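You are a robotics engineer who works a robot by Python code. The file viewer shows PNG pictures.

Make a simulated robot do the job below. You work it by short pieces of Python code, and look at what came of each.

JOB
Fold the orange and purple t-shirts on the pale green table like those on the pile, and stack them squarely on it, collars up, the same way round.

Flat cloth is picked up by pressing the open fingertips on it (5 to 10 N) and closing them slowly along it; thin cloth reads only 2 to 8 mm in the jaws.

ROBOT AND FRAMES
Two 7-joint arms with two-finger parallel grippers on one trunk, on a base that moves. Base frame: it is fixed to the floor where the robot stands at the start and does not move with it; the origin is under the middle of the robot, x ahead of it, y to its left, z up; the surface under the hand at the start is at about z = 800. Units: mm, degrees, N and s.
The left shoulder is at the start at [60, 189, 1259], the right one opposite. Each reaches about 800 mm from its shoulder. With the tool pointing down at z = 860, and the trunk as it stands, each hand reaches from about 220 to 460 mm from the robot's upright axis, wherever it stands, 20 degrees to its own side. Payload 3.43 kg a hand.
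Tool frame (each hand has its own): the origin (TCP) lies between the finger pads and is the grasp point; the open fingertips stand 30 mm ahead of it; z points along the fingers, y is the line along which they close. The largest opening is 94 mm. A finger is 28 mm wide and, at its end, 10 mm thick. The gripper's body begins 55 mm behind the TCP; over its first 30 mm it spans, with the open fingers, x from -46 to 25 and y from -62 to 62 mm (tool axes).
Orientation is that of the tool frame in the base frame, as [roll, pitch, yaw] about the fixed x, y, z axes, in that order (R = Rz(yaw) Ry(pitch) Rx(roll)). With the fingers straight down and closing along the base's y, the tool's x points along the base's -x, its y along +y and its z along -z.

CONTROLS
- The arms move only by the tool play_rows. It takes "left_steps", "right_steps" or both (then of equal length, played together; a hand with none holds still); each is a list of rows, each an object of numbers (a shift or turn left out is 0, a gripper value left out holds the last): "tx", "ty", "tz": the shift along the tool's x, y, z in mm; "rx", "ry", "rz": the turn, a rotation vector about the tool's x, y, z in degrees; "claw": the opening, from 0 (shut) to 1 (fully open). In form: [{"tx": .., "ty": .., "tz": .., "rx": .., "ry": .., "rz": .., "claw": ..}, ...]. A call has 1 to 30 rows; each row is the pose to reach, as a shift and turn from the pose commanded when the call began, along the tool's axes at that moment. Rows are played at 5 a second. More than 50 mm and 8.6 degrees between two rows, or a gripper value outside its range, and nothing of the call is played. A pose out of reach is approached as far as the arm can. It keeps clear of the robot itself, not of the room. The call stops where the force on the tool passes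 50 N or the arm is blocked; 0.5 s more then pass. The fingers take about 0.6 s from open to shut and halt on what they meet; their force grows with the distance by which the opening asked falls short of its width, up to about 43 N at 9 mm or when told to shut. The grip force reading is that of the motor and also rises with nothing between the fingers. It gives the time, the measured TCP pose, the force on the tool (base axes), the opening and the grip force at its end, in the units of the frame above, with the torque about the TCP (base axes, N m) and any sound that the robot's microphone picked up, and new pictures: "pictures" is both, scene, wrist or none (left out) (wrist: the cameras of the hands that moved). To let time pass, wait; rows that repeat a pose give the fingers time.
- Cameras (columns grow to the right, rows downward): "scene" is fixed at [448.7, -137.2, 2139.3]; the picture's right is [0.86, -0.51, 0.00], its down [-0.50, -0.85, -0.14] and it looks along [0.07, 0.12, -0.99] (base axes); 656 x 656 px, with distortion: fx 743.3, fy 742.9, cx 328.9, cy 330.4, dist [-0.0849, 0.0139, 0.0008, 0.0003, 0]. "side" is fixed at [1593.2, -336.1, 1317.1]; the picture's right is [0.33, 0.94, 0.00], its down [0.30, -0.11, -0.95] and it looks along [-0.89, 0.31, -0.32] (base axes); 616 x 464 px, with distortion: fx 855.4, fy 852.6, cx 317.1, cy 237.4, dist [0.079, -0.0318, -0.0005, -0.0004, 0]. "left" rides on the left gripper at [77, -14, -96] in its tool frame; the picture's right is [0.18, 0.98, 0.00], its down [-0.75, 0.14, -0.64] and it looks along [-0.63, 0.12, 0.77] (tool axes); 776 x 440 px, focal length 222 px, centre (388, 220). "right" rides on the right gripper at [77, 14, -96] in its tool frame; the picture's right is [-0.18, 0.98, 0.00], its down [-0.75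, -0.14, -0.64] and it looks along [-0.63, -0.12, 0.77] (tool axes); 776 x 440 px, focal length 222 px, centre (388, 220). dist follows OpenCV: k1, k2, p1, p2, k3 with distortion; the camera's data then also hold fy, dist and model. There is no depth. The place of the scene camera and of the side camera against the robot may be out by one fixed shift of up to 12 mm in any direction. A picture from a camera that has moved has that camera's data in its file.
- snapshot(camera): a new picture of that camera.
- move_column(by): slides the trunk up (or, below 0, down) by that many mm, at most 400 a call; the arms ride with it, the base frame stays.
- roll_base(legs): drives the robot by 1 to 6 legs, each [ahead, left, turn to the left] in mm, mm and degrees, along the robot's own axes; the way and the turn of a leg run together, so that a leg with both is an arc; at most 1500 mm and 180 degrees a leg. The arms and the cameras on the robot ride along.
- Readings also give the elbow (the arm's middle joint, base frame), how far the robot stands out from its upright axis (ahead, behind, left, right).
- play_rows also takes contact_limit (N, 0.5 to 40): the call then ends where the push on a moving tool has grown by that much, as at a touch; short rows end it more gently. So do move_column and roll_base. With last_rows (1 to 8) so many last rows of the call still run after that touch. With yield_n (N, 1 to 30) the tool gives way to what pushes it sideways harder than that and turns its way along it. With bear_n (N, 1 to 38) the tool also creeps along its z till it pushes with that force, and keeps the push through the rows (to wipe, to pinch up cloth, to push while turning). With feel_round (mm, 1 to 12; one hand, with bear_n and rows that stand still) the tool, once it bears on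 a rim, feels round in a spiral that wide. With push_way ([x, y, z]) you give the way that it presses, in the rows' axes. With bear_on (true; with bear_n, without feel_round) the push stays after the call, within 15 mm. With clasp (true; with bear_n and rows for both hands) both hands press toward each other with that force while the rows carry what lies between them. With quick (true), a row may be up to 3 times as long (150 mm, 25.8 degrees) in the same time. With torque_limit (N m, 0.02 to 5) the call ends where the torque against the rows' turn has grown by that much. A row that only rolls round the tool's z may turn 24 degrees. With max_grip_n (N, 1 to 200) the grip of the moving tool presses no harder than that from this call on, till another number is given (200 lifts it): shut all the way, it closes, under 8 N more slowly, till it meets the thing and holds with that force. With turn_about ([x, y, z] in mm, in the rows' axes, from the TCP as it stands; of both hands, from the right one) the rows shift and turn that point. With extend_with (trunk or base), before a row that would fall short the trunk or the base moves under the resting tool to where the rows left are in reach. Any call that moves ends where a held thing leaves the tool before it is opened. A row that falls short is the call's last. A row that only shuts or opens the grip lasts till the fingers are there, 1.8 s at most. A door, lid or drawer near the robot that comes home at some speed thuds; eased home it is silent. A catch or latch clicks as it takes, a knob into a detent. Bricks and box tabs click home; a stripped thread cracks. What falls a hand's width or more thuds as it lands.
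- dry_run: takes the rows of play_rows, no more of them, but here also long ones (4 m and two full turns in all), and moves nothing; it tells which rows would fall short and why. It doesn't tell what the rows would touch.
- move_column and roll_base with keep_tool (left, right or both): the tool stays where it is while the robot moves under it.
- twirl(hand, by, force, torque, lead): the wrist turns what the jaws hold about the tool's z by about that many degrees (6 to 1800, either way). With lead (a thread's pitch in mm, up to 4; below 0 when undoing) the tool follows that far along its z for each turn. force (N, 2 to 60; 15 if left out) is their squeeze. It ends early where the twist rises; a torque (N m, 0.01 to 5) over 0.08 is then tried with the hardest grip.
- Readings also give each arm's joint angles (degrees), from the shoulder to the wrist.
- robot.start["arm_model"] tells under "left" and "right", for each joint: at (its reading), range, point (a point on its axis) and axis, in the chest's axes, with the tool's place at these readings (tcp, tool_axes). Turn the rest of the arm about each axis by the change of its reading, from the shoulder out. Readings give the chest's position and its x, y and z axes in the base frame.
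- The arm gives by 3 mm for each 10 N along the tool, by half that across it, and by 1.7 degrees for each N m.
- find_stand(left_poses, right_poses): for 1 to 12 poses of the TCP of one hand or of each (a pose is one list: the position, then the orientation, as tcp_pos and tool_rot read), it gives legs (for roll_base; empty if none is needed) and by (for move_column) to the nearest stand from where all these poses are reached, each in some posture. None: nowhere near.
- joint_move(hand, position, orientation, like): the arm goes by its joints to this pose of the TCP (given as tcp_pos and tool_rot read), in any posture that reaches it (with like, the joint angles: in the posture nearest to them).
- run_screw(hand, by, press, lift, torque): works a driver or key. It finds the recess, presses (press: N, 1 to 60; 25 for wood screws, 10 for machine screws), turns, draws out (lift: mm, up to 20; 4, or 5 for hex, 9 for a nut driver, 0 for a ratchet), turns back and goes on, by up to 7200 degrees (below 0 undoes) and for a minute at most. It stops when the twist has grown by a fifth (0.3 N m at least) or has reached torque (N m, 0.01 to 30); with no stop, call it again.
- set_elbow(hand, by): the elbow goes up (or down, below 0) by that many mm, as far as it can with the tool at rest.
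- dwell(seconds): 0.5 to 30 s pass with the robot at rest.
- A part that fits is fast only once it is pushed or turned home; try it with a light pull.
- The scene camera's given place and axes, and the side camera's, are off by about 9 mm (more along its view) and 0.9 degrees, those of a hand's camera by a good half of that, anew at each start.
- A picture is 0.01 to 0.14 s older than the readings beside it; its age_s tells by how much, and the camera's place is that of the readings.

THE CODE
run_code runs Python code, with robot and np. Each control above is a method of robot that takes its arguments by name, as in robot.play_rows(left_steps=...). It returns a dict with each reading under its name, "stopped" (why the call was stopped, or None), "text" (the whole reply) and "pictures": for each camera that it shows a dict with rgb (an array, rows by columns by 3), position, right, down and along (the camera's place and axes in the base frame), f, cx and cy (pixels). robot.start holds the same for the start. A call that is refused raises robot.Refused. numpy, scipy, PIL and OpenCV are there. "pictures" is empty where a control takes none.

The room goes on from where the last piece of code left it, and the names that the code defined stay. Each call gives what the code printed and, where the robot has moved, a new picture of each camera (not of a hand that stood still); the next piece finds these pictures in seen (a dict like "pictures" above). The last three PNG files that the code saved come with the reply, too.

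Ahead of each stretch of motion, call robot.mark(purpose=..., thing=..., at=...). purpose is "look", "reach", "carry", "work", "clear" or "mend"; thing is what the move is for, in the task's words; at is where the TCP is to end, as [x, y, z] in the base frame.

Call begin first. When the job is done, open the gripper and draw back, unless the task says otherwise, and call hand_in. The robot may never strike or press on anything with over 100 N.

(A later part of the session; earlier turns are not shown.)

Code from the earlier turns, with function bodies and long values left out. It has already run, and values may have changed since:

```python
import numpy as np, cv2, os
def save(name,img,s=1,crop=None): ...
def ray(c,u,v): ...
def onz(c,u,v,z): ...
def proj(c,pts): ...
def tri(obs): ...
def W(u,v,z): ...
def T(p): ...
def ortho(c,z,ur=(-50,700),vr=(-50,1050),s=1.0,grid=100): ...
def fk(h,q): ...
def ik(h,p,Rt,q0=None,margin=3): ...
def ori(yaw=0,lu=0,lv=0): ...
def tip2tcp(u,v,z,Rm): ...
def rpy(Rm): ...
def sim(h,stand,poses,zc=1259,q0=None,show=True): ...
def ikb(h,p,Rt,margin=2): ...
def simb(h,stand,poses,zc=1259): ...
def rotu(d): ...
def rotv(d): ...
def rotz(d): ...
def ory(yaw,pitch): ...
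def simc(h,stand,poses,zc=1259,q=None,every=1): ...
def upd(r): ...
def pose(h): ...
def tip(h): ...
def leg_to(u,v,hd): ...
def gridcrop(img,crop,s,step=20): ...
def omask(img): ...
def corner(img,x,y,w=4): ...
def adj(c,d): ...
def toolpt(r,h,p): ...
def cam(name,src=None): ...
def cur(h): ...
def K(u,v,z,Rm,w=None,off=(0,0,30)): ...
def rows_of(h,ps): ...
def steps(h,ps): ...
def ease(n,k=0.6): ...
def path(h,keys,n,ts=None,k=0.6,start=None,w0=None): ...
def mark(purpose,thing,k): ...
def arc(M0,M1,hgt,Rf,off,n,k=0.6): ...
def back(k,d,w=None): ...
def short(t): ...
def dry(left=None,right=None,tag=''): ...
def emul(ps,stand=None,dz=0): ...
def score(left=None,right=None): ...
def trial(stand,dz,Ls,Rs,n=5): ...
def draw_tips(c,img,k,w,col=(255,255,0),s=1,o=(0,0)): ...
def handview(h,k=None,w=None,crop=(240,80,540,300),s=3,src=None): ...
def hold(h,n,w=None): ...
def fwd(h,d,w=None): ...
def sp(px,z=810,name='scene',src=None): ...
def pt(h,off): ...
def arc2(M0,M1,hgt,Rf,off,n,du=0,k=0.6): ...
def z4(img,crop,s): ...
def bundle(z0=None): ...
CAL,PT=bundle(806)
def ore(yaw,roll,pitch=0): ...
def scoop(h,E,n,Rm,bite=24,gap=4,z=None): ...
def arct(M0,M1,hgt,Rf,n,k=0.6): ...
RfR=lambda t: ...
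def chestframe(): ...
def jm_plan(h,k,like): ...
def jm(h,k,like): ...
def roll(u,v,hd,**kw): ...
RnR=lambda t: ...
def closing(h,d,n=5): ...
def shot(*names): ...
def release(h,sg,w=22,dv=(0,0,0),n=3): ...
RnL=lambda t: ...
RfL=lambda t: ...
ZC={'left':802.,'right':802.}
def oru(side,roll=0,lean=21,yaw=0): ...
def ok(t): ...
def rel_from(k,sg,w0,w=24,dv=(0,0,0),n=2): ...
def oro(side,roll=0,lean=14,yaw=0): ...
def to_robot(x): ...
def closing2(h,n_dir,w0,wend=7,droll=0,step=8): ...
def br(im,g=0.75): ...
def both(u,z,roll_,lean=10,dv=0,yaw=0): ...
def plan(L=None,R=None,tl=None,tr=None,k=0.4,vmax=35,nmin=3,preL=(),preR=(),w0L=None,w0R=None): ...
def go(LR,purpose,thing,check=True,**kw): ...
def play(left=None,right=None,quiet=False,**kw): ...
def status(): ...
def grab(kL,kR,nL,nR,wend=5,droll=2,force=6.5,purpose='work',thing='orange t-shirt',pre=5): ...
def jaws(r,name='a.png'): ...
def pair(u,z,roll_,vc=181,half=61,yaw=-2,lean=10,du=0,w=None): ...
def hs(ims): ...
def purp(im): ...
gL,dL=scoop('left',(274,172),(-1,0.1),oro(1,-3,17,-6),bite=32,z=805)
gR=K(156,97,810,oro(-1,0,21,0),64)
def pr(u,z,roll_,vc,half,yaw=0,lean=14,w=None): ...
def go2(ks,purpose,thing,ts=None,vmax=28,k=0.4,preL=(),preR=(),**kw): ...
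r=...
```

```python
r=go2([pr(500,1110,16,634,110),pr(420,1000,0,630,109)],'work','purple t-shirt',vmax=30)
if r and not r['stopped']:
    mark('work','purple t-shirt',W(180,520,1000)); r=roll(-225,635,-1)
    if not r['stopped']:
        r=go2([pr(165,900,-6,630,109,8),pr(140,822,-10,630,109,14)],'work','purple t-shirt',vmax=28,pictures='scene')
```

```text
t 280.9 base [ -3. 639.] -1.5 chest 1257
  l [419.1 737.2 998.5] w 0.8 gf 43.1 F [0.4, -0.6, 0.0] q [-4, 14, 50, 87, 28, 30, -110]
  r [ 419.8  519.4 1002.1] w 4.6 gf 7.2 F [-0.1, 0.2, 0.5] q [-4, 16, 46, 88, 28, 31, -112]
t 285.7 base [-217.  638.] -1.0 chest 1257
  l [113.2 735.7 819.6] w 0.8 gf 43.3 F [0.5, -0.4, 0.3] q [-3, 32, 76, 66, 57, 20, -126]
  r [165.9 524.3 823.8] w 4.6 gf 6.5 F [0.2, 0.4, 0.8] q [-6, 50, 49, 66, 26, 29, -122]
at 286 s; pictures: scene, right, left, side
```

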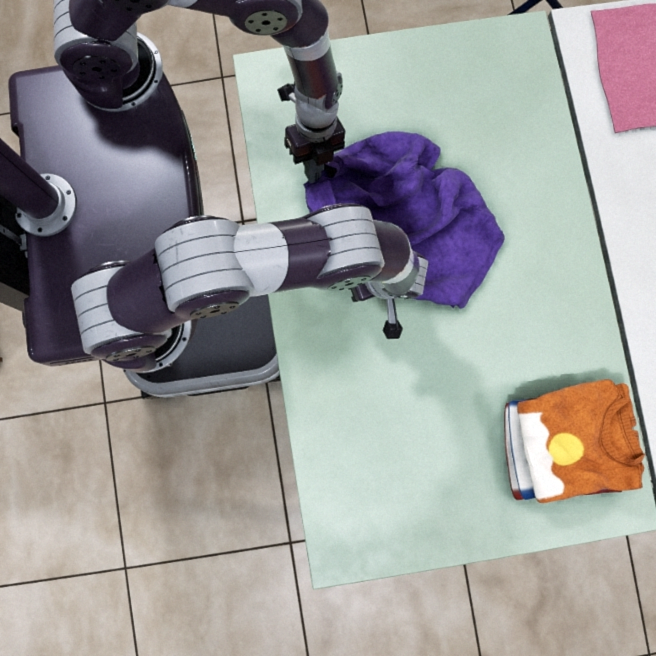

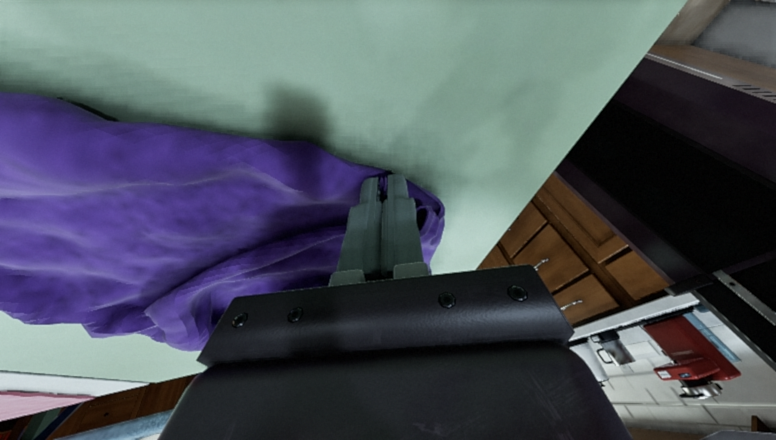

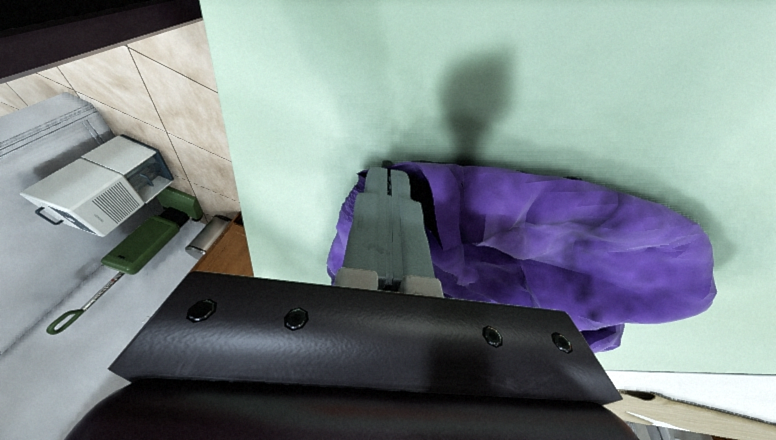

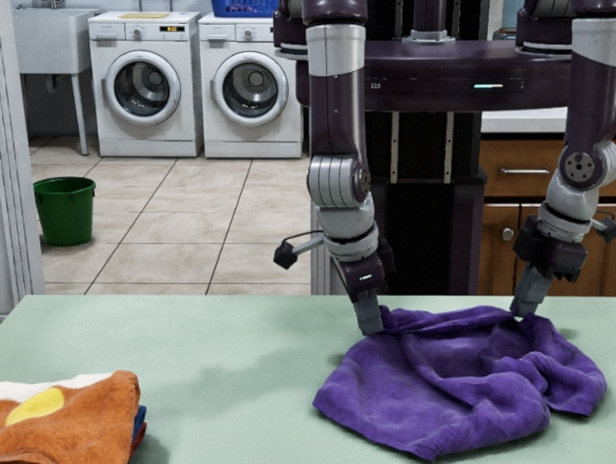

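```python
status()
import inspect
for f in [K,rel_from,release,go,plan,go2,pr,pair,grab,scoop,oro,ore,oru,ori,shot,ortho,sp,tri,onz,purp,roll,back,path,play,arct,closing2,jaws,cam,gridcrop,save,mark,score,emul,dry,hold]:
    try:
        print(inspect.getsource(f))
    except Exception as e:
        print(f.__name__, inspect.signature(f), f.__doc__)
```

```text
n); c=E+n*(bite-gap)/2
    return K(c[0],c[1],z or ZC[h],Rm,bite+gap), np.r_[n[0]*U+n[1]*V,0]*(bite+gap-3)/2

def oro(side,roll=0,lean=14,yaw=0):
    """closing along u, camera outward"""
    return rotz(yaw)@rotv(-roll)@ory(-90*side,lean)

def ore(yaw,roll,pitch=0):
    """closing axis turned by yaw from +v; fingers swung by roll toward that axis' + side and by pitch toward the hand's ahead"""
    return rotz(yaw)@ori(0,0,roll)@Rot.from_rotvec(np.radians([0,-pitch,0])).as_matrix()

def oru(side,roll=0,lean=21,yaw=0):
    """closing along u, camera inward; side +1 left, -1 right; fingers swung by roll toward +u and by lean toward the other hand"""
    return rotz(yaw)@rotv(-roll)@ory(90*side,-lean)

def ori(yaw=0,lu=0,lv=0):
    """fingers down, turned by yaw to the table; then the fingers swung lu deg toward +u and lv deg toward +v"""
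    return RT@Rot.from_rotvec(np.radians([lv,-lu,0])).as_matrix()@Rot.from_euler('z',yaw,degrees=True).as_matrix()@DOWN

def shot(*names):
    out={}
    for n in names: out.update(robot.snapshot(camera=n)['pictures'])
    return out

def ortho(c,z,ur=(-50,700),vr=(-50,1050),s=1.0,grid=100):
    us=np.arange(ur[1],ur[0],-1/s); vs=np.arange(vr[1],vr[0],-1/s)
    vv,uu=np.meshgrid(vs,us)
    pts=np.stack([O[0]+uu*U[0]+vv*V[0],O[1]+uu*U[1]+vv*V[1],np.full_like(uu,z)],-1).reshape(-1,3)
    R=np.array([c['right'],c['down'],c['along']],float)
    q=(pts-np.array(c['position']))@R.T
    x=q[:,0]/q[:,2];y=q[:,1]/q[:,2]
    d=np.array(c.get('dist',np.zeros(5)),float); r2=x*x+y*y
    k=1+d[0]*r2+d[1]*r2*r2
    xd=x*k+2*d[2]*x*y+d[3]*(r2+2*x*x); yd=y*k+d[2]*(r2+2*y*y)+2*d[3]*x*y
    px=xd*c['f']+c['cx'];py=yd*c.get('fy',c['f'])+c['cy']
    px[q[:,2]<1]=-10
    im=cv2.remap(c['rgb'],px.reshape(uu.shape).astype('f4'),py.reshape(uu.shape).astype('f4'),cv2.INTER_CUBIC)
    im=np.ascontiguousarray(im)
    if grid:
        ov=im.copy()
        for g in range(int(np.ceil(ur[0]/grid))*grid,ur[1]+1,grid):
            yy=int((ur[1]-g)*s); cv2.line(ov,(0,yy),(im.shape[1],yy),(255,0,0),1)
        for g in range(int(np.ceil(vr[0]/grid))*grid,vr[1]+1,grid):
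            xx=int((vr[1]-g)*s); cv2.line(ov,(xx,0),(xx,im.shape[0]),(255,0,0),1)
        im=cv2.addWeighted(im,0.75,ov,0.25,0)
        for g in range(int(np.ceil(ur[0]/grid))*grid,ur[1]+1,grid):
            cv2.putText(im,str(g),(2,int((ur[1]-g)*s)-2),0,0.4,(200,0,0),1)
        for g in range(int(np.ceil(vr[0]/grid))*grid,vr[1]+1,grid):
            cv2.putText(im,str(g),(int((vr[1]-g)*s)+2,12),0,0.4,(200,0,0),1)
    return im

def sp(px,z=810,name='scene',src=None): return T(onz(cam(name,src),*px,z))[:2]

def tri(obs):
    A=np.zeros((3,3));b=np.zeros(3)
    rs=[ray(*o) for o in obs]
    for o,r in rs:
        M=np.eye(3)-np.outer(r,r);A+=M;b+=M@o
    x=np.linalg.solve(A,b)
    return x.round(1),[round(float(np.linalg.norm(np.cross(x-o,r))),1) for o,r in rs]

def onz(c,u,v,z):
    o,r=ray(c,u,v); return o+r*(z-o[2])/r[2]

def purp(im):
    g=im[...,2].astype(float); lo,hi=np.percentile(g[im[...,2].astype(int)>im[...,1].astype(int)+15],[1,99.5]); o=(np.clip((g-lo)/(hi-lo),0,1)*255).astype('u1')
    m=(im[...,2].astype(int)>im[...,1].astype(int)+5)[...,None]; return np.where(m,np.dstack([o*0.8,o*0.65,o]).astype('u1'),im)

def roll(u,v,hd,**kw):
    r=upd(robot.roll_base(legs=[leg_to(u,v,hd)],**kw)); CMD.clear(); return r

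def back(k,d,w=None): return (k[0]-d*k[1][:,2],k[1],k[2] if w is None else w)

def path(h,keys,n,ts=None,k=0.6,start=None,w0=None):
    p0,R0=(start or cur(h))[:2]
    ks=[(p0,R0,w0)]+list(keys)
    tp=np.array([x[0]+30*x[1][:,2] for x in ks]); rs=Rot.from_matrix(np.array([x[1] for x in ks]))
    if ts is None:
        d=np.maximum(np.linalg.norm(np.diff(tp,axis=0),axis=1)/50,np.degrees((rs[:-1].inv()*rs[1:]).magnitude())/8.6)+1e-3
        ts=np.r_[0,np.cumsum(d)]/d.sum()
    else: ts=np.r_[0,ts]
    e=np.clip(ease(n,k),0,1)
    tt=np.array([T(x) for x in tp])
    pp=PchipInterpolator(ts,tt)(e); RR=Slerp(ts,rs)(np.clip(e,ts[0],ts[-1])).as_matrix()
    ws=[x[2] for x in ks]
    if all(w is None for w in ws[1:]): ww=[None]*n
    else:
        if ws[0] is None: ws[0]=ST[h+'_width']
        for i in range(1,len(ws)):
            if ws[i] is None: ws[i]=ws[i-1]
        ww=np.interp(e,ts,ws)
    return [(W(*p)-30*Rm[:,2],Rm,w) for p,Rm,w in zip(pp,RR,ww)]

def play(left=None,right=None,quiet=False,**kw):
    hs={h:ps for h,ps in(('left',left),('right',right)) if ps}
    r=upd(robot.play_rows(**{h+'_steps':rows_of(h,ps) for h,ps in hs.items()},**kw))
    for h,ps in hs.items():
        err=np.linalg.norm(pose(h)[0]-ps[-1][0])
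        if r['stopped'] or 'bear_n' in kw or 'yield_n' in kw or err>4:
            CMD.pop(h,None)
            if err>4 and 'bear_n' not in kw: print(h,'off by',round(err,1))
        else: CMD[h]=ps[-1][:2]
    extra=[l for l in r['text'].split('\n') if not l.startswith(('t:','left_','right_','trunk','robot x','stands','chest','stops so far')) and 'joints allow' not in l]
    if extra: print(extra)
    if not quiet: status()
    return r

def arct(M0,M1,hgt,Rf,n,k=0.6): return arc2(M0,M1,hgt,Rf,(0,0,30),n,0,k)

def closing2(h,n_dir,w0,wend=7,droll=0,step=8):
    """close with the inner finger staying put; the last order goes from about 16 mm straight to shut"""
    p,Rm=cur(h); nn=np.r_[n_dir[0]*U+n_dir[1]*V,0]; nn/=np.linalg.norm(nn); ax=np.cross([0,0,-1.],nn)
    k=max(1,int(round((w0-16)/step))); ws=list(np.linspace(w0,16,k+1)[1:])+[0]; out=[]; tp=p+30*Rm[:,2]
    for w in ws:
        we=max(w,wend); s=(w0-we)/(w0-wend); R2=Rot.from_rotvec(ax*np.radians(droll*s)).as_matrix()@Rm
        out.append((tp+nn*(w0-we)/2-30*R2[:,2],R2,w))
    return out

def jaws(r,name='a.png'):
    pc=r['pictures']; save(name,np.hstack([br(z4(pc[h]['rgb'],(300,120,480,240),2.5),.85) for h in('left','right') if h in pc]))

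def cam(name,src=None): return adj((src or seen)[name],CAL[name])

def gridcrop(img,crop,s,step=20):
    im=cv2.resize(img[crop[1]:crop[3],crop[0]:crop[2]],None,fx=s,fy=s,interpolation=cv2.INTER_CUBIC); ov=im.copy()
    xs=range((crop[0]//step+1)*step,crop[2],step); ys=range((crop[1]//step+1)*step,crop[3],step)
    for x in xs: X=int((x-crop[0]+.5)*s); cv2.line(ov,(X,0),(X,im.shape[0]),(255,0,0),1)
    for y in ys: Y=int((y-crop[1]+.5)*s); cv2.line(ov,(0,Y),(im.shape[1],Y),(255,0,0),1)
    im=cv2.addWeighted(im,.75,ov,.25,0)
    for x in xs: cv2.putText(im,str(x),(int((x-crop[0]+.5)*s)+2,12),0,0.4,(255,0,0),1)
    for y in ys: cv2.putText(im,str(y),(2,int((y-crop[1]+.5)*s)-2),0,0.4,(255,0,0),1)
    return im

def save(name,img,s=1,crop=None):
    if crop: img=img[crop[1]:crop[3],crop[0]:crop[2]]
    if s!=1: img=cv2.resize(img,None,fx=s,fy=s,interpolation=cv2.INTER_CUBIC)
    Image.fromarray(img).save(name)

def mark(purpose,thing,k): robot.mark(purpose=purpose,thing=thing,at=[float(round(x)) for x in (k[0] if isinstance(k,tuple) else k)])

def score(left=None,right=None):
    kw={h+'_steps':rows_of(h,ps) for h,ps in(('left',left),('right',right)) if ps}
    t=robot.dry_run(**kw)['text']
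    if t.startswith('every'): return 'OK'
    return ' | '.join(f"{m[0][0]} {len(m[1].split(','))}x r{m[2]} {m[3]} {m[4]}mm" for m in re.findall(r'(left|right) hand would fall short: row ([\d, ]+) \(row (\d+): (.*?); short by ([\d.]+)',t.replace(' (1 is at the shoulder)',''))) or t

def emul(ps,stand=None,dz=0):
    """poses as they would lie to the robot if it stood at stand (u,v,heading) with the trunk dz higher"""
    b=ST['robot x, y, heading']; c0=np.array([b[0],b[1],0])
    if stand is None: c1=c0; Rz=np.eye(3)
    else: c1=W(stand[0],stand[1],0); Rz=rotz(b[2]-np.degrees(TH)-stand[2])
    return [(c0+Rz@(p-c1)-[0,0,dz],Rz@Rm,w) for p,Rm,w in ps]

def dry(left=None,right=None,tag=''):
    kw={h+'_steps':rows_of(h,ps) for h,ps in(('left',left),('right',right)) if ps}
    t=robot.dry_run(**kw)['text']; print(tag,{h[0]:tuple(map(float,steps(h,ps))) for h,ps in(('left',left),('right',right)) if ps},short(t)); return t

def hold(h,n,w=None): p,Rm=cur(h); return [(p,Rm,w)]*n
at 286 s; pictures: none, as the robot has not moved
```

```python
status()
```

```text
t 285.7 base [-217.  638.] -1.0 chest 1257
  l [113.2 735.7 819.6] w 0.8 gf 43.3 F [0.5, -0.4, 0.3] q [-3, 32, 76, 66, 57, 20, -126]
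  r [165.9 524.3 823.8] w 4.6 gf 6.5 F [0.2, 0.4, 0.8] q [-6, 50, 49, 66, 26, 29, -122]
at 286 s; pictures: none, as the robot has not moved
```

```python
S=shot('scene','side','left','right')
save('a.png',purp(ortho(cam('scene',S),806,(-50,700),(350,1050),1.3,100)))
save('b.png',np.vstack([S['left']['rgb'],S['right']['rgb']]))
save('c.png',np.hstack([cv2.resize(S['scene']['rgb'],(656,656)),cv2.resize(S['side']['rgb'],(871,656))]))
```

```text
at 286 s; pictures: a.png, b.png, c.png
```

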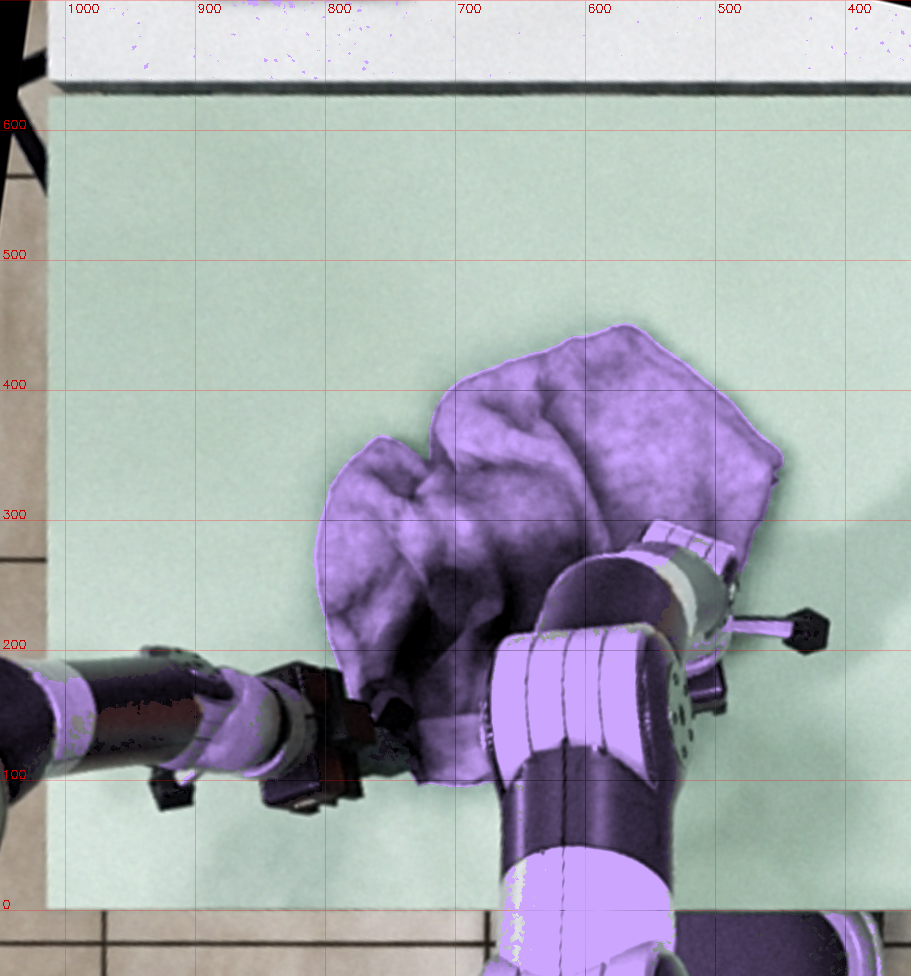

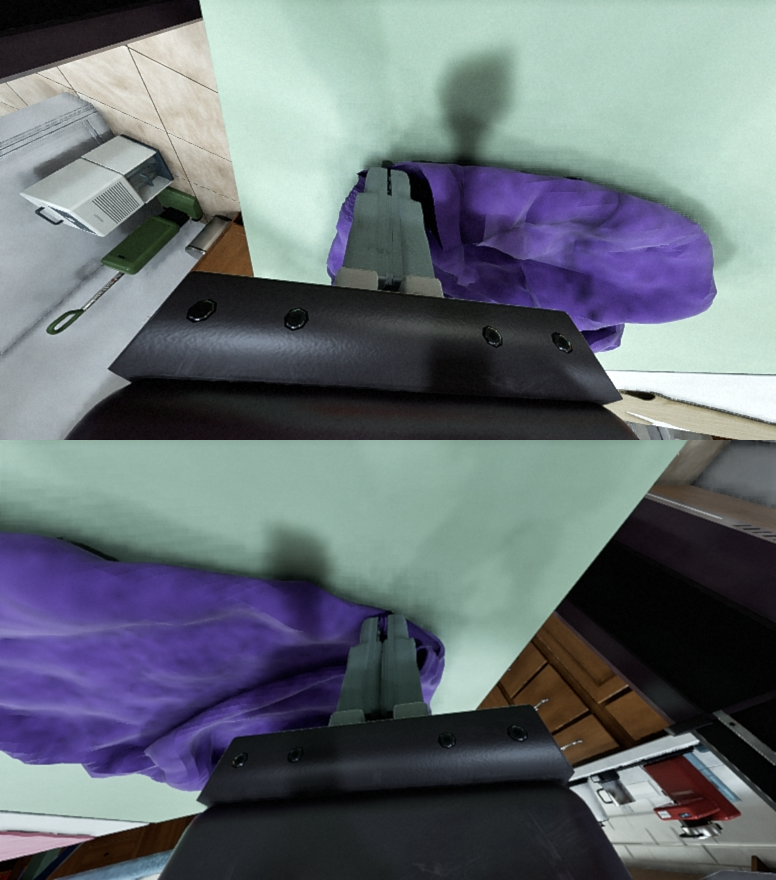

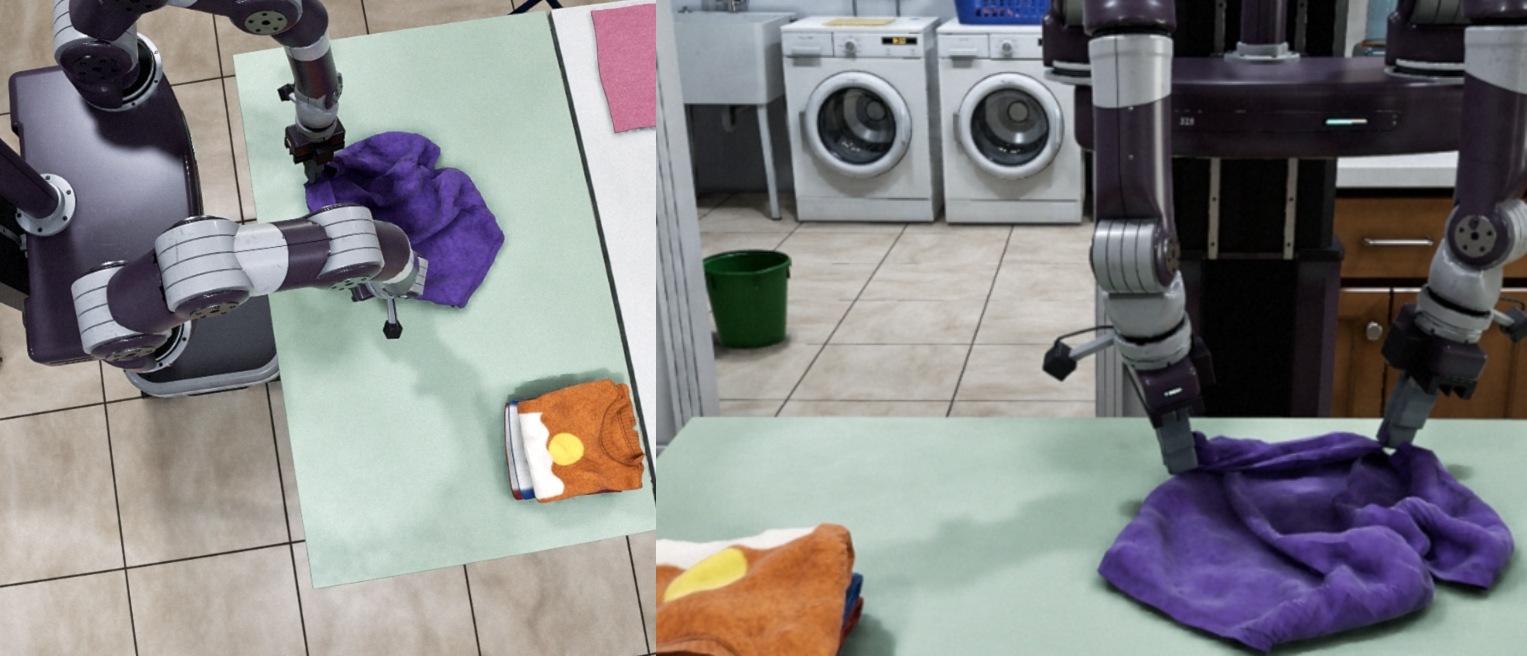

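```python
def avg(name,n=8):
    ims=[shot(name)[name] for _ in range(n)]
    c=dict(ims[0]); c['rgb']=np.mean([i['rgb'].astype(float) for i in ims],0).round().astype('u1'); return c
A={n:avg(n) for n in('scene','side')}
save('a.png',gridcrop(purp(A['side']['rgb']),(290,280,616,464),4.5))
save('b.png',gridcrop(purp(A['scene']['rgb']),(290,110,520,320),5))
status()
```

```text
t 285.7 base [-217.  638.] -1.0 chest 1257
  l [113.2 735.7 819.6] w 0.8 gf 43.3 F [0.5, -0.4, 0.3] q [-3, 32, 76, 66, 57, 20, -126]
  r [165.9 524.3 823.8] w 4.6 gf 6.5 F [0.2, 0.4, 0.8] q [-6, 50, 49, 66, 26, 29, -122]
at 286 s; pictures: a.png, b.png
```

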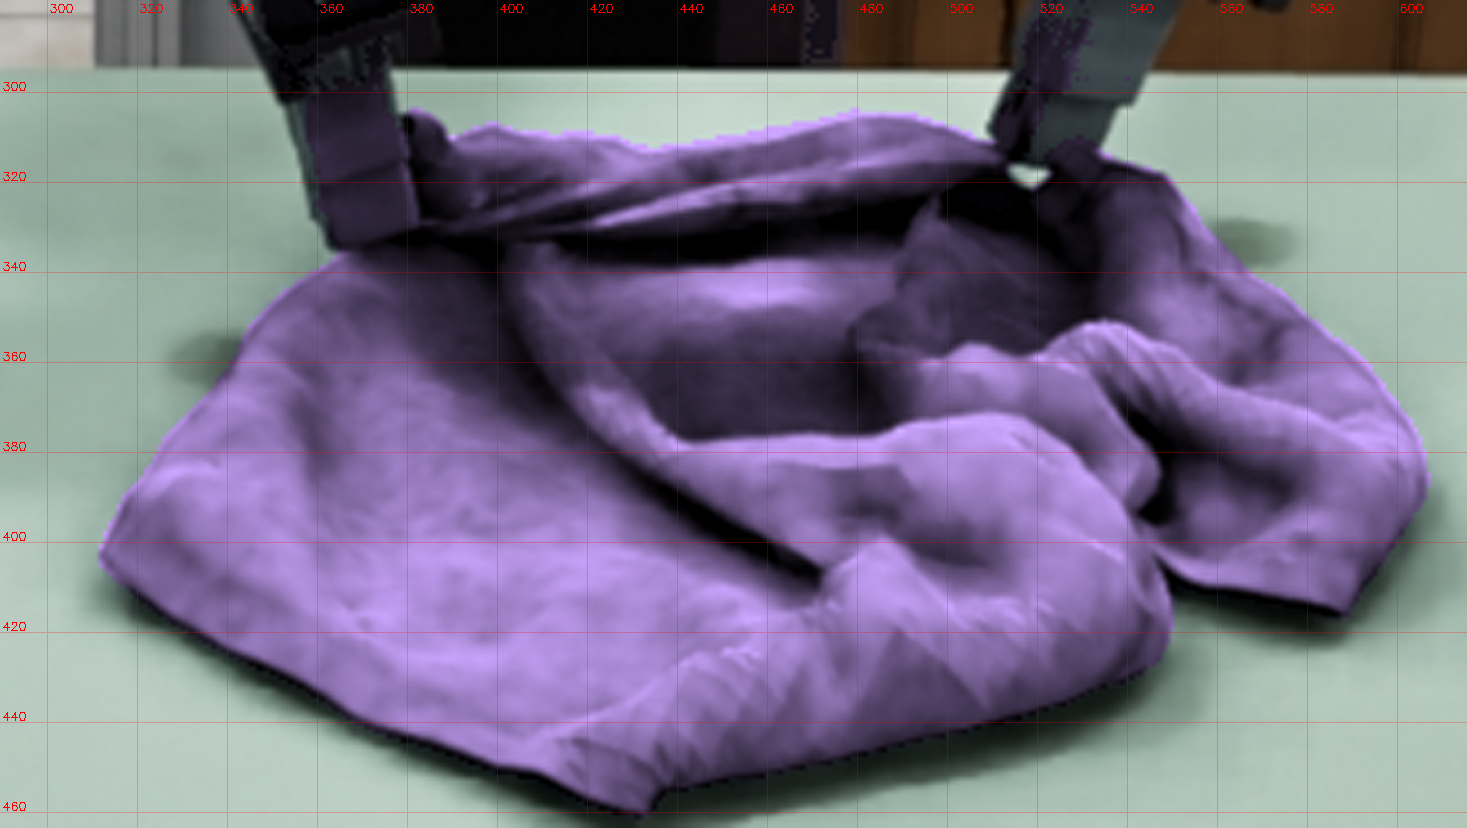

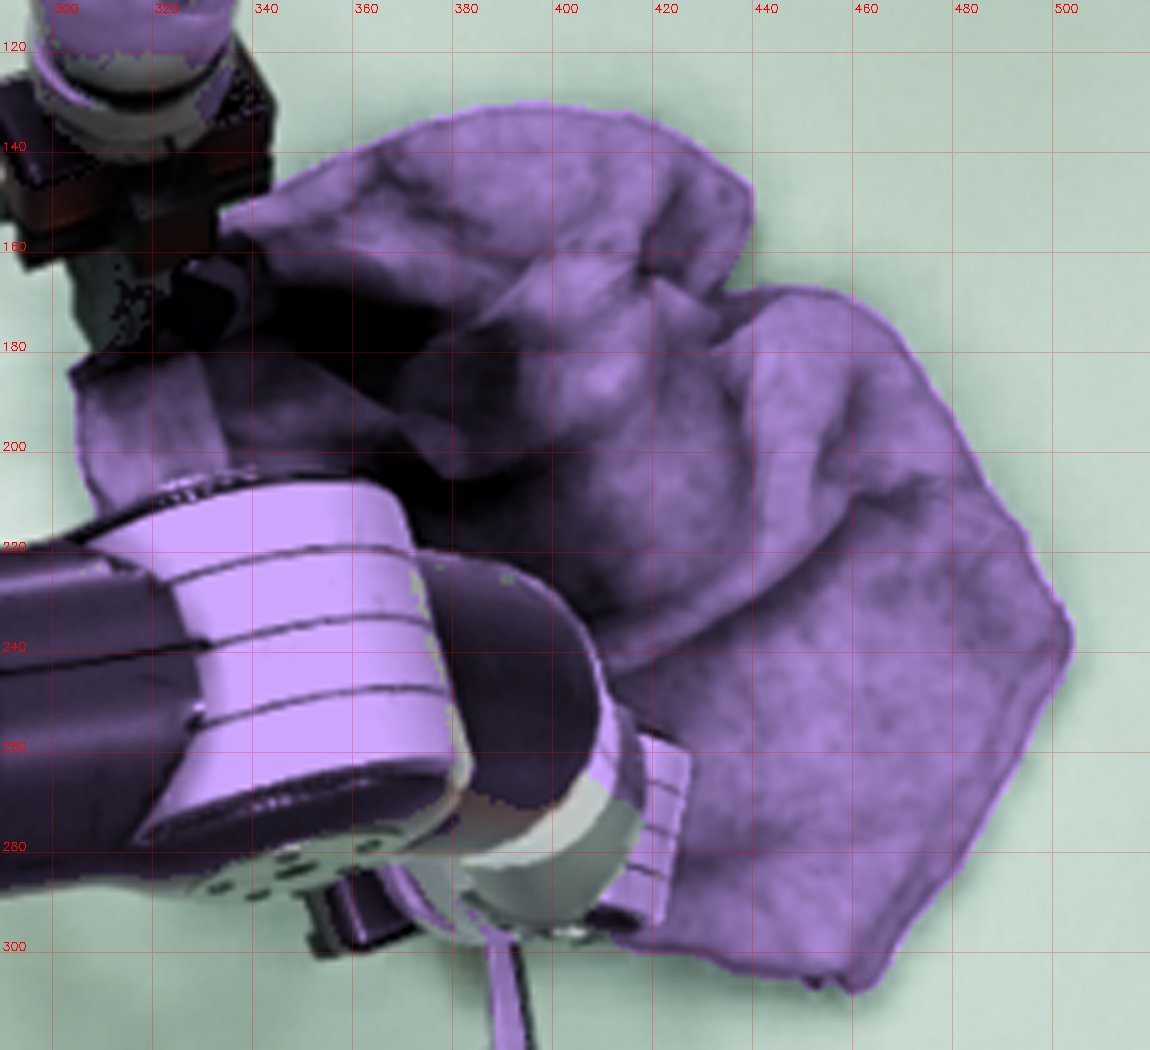

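```python
cs,cd=cam('scene',A),cam('side',A)
for nm,a,b in[('A',(462,307),(312,403)),('B',(504,238),(433,460)),('C',(460,168),(549,422)),('cuff',(440,148),(588,415)),('cuff2',(432,167),(552,408))]:
    x,e=tri([(cs,*a),(cd,*b)]); print(nm,T(x).round(0),e, sp(a,806,src=A).round(0))
print(ZC, CAL)
for stand in[(-90,600,-15),(-60,600,0),(-110,640,-20),(-80,620,-10),(-120,600,-15)]:
    kL,kR=pr(392,803,-3,517,62,-40,14,30)
    kL2,kR2=pr(330,1120,10,600,62,-10,14,0)
    print(stand,score(emul([back(kL,80),kL,back(kL,80),kL2],stand),emul([back(kR,80),kR,back(kR,80),kR2],stand)))
```

```text
A [346. 448. 814.] [0.6, 0.6] [348. 450.]
B [450. 570. 807.] [4.7, 4.7] [450. 566.]
C [391. 708. 818.] [0.3, 0.3] [394. 713.]
cuff [364. 758. 811.] [1.2, 1.2] [364. 758.]
cuff2 [342. 724. 807.] [0.8, 0.8] [342. 723.]
{'left': 802.0, 'right': 802.0} {'scene': array([-2. ,  0. , -3.6, -0.5,  0.4,  0.9]), 'side': array([ 0.4, -3.5, -1.3,  0.4, -0.5, -0.4]), 'left': array([ 2.7,  0.9,  1.5, -0.1, -0.1,  0.1]), 'right': array([ 2.6, -2.4, -3.3, -0.2,  0.8,  0.1])}
(-90, 600, -15) OK
(-60, 600, 0) OK
(-110, 640, -20) OK
(-80, 620, -10) OK
(-120, 600, -15) OK
at 286 s; pictures: scene, side
```

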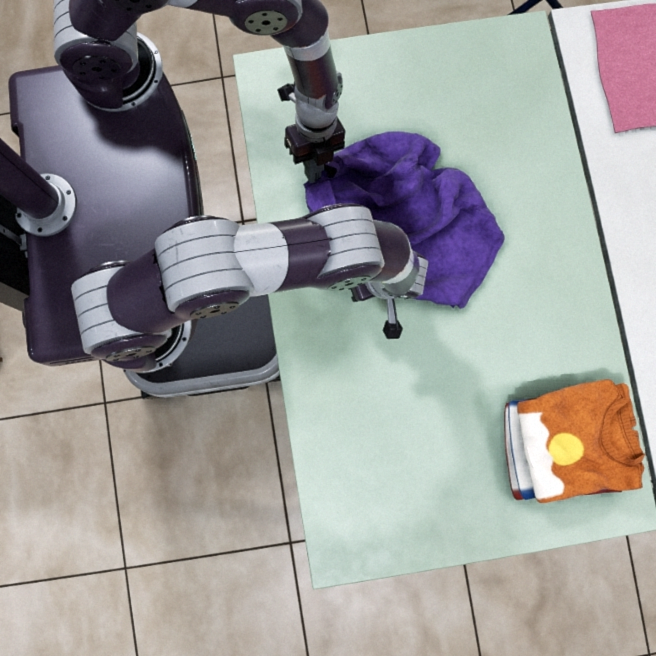

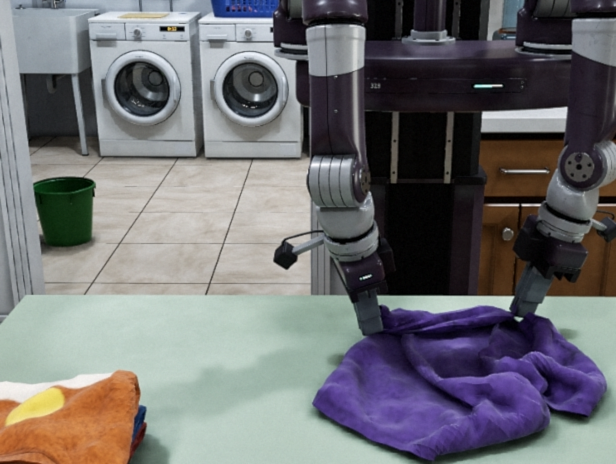

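```python
TH_='purple t-shirt'
preL=rel_from(cur('left'),1,1,28,(0,2,2)); preR=rel_from(cur('right'),-1,4.6,30,(0,-3,2))
kL=K(150,735,905,oro(1,-6,14,2),30); kR=K(190,515,905,oro(-1,-6,14,2),30)
r=go(plan([back(preL[-1],35),kL],[back(preR[-1],35),kR],preL=preL,preR=preR,vmax=32),'clear',TH_)
if r and not r['stopped']:
    kL,kR=pr(388,885,-3,520,66,-40,14,30)
    mark('reach',TH_,kR)
    r=roll(-110,625,-10); status()
    r=go(plan([kL],[kR],vmax=42),'reach',TH_,pictures='both')
```

```text
t 287.5 base [-217.  638.] -1.0 chest 1257
  l [149.7 735.  905.1] w 30.8 gf 0.1 F [0.2, -0.2, -0.6] q [-4, 22, 63, 80, 37, 24, -118]
  r [190.2 514.7 905.1] w 30.1 gf 0.2 F [-0.5, 0.2, 0.8] q [-3, 33, 50, 77, 30, 29, -117]
t 289.2 base [-112.  620.] -10.3 chest 1257
  l [269.3 662.1 904. ] w 30.8 gf 0.0 F [0.3, -0.4, -0.1] q [-4, 22, 62, 80, 37, 24, -118]
  r [273.8 438.7 904.1] w 30.1 gf 0.0 F [0.0, 0.0, 0.6] q [-3, 33, 50, 77, 30, 29, -116]
t 290.9 base [-112.  620.] -10.3 chest 1257
  l [428.3 571.3 884.3] w 30.8 gf 0.0 F [0.1, 0.0, -0.6] q [-11, 68, 24, 42, 15, 55, -118]
  r [344.3 470.  888. ] w 30.1 gf 0.0 F [-0.5, 0.0, 0.8] q [-10, 40, 45, 72, 41, 19, -88]
at 291 s; pictures: scene, right, left, side
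```

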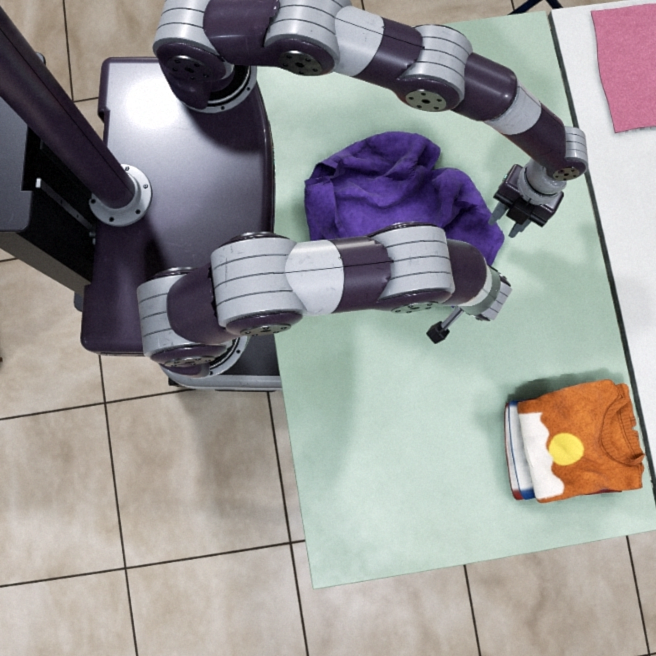

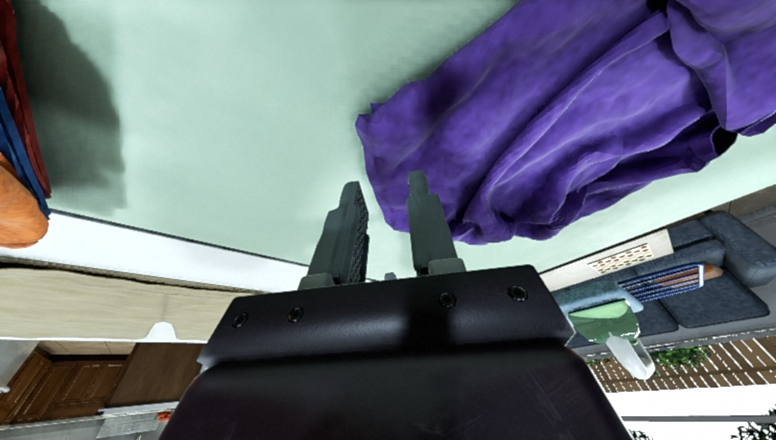

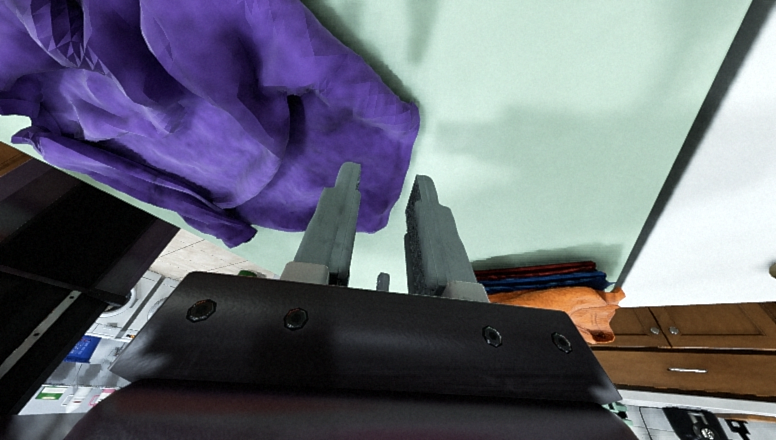

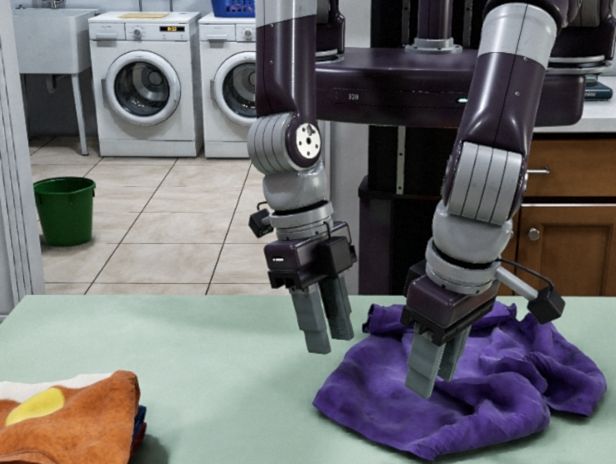

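```python
A={n:avg(n) for n in('left','right','scene','side')}
save('a.png',gridcrop(purp(A['right']['rgb']),(330,0,776,260),3.3))
save('b.png',gridcrop(purp(A['left']['rgb']),(0,0,450,260),3.3))
save('c.png',np.hstack([purp(ortho(cam(h,A),810,(250,520),(400,760),2,50)) for h in('left','right')]))
```

```text
at 291 s; pictures: a.png, b.png, c.png
```

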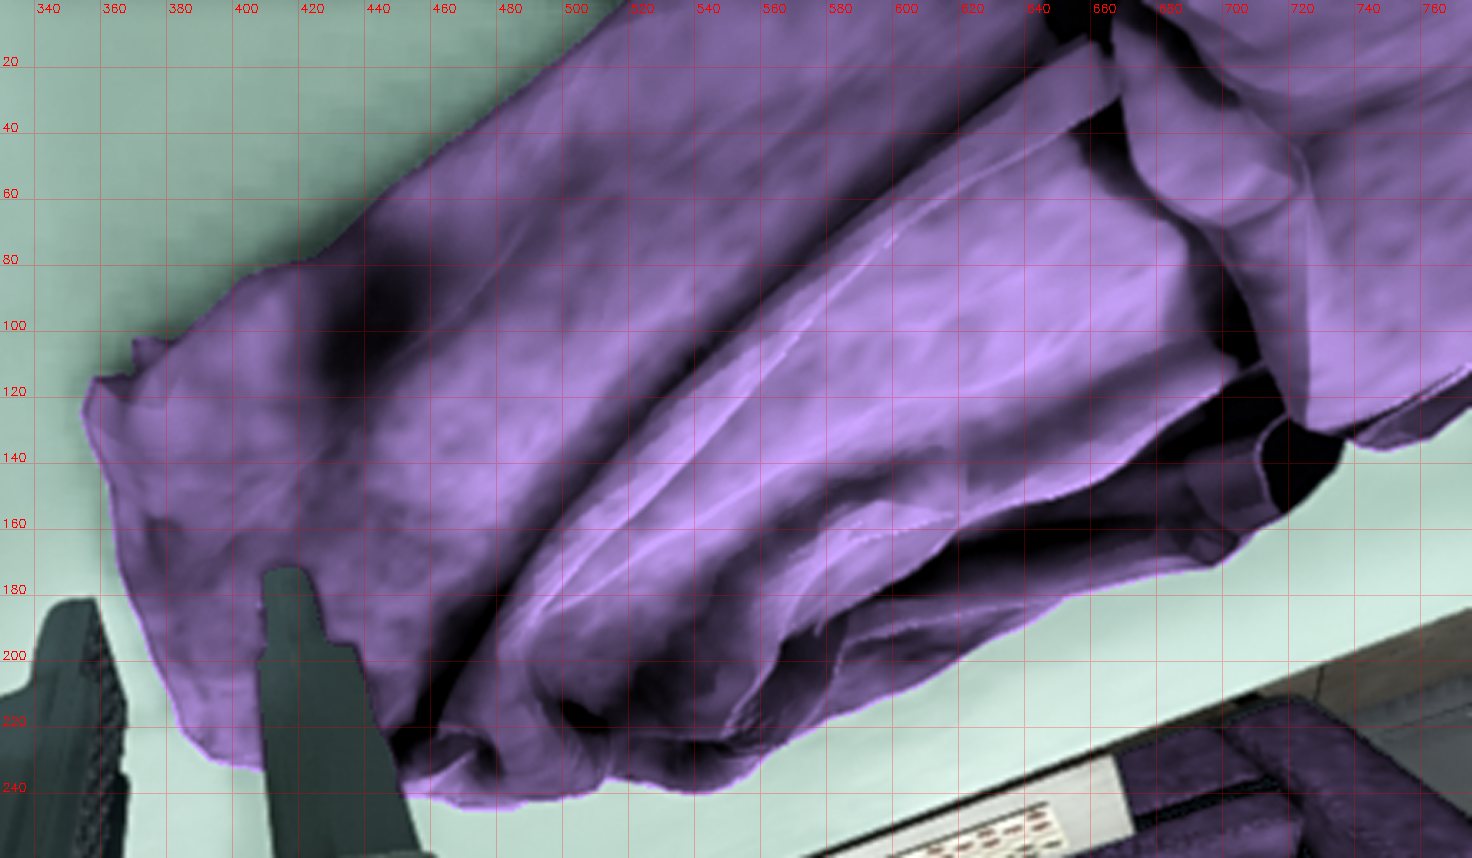

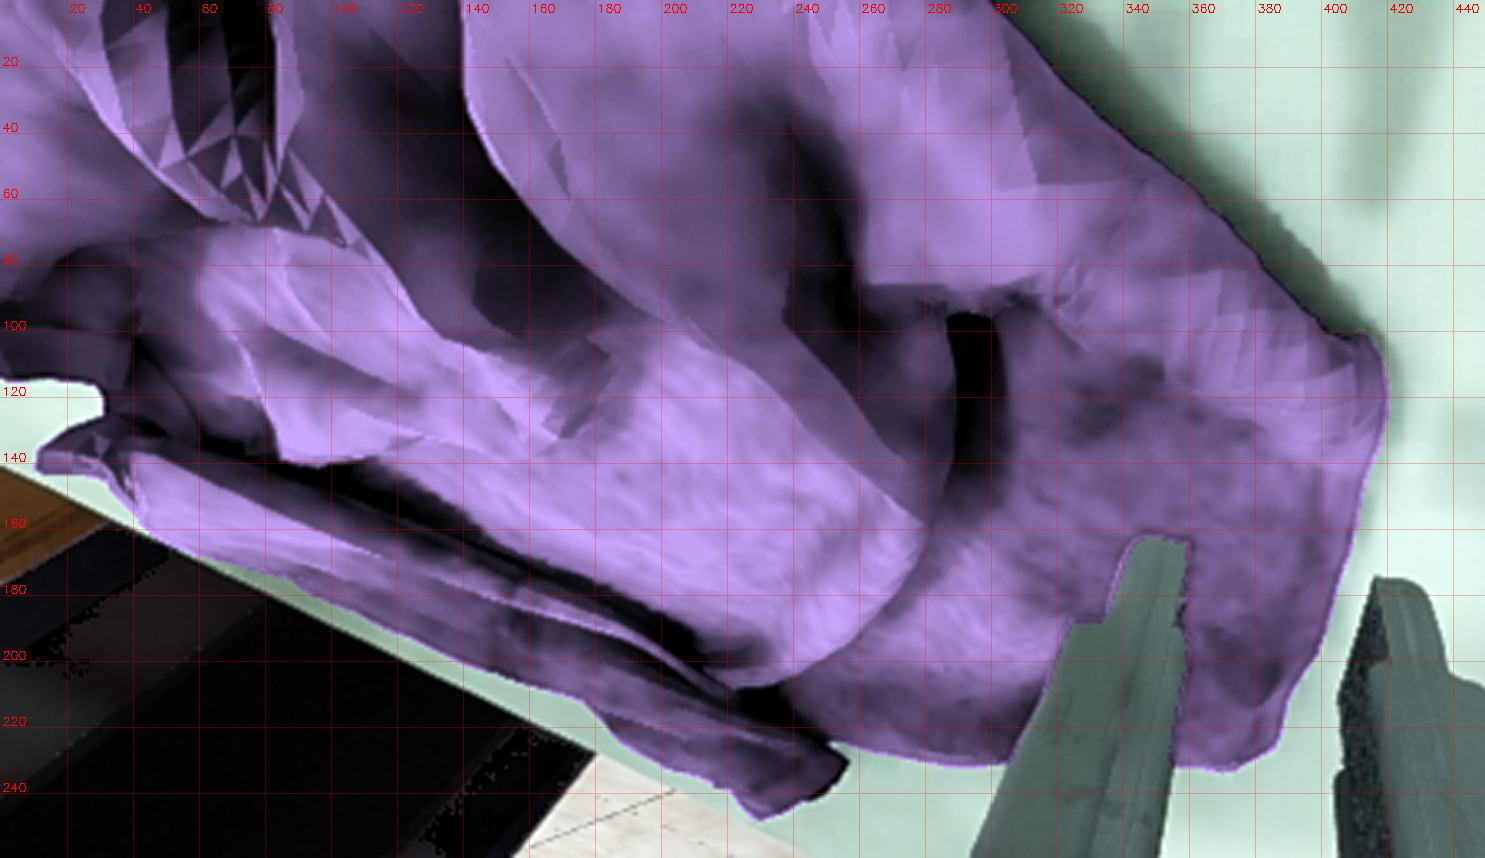

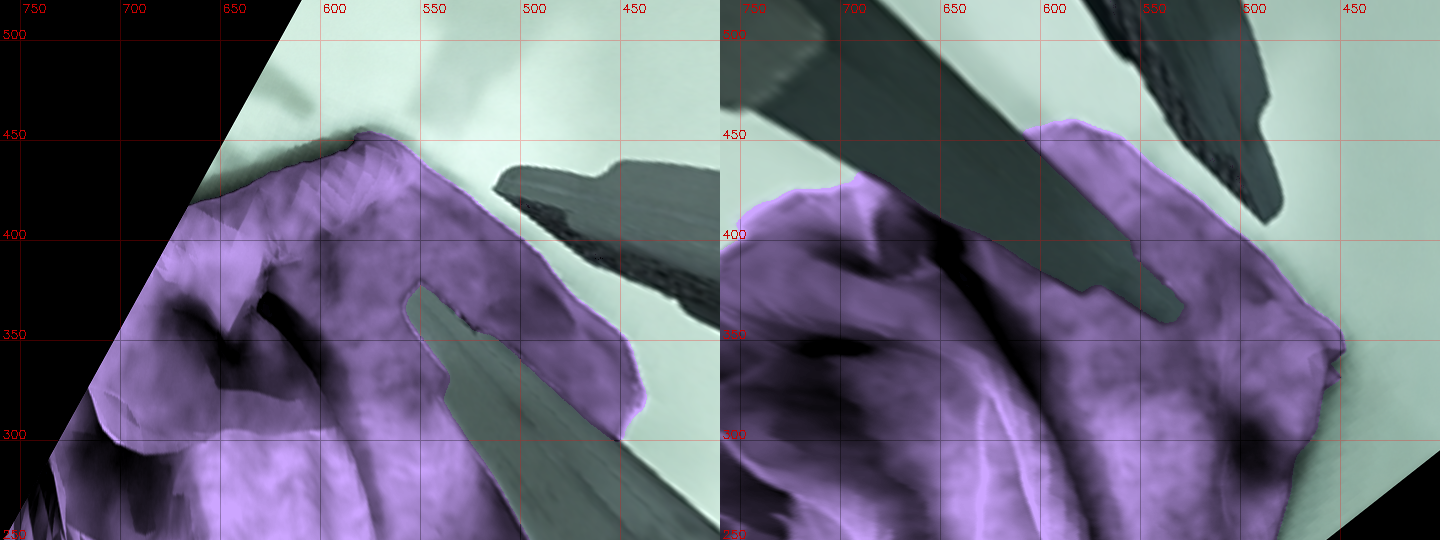

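```python
n=np.array([-0.757,0.653])
kL,_=scoop('left',(439,556),n,oro(1,-3,13,-41),26,5,803)
kR,_=scoop('right',(363,466),n,oro(-1,-3,13,-41),26,5,806)
r=grab(kL,kR,n,n,wend=3,purpose='work',thing=TH_)
if r: jaws(r)
```

```text
t 293.0 base [-112.  620.] -10.3 chest 1257
  l [430.7 563.5 807.1] w 30.8 gf 0.1 F [0.2, -0.1, -0.3] q [-12, 89, 11, 33, 14, 55, -118]
  r [353.2 472.2 810.3] w 30.1 gf 0.2 F [-0.3, 0.0, 1.0] q [-10, 57, 43, 60, 42, 17, -88]
pressed {'left': (np.float64(802.2), 6.7), 'right': (np.float64(808.1), 5.6)}
t 295.4 base [-112.  620.] -10.3 chest 1256
  l [420.6 570.4 802.6] w 2.2 gf 43.1 F [1.3, -1.8, 6.3] q [-12, 88, 12, 35, 13, 54, -117]
  r [344.  481.6 808.6] w 2.2 gf 43.5 F [-0.4, -1.4, 5.2] q [-11, 57, 44, 60, 42, 19, -88]
at 295 s; pictures: scene, right, left, side, a.png
```

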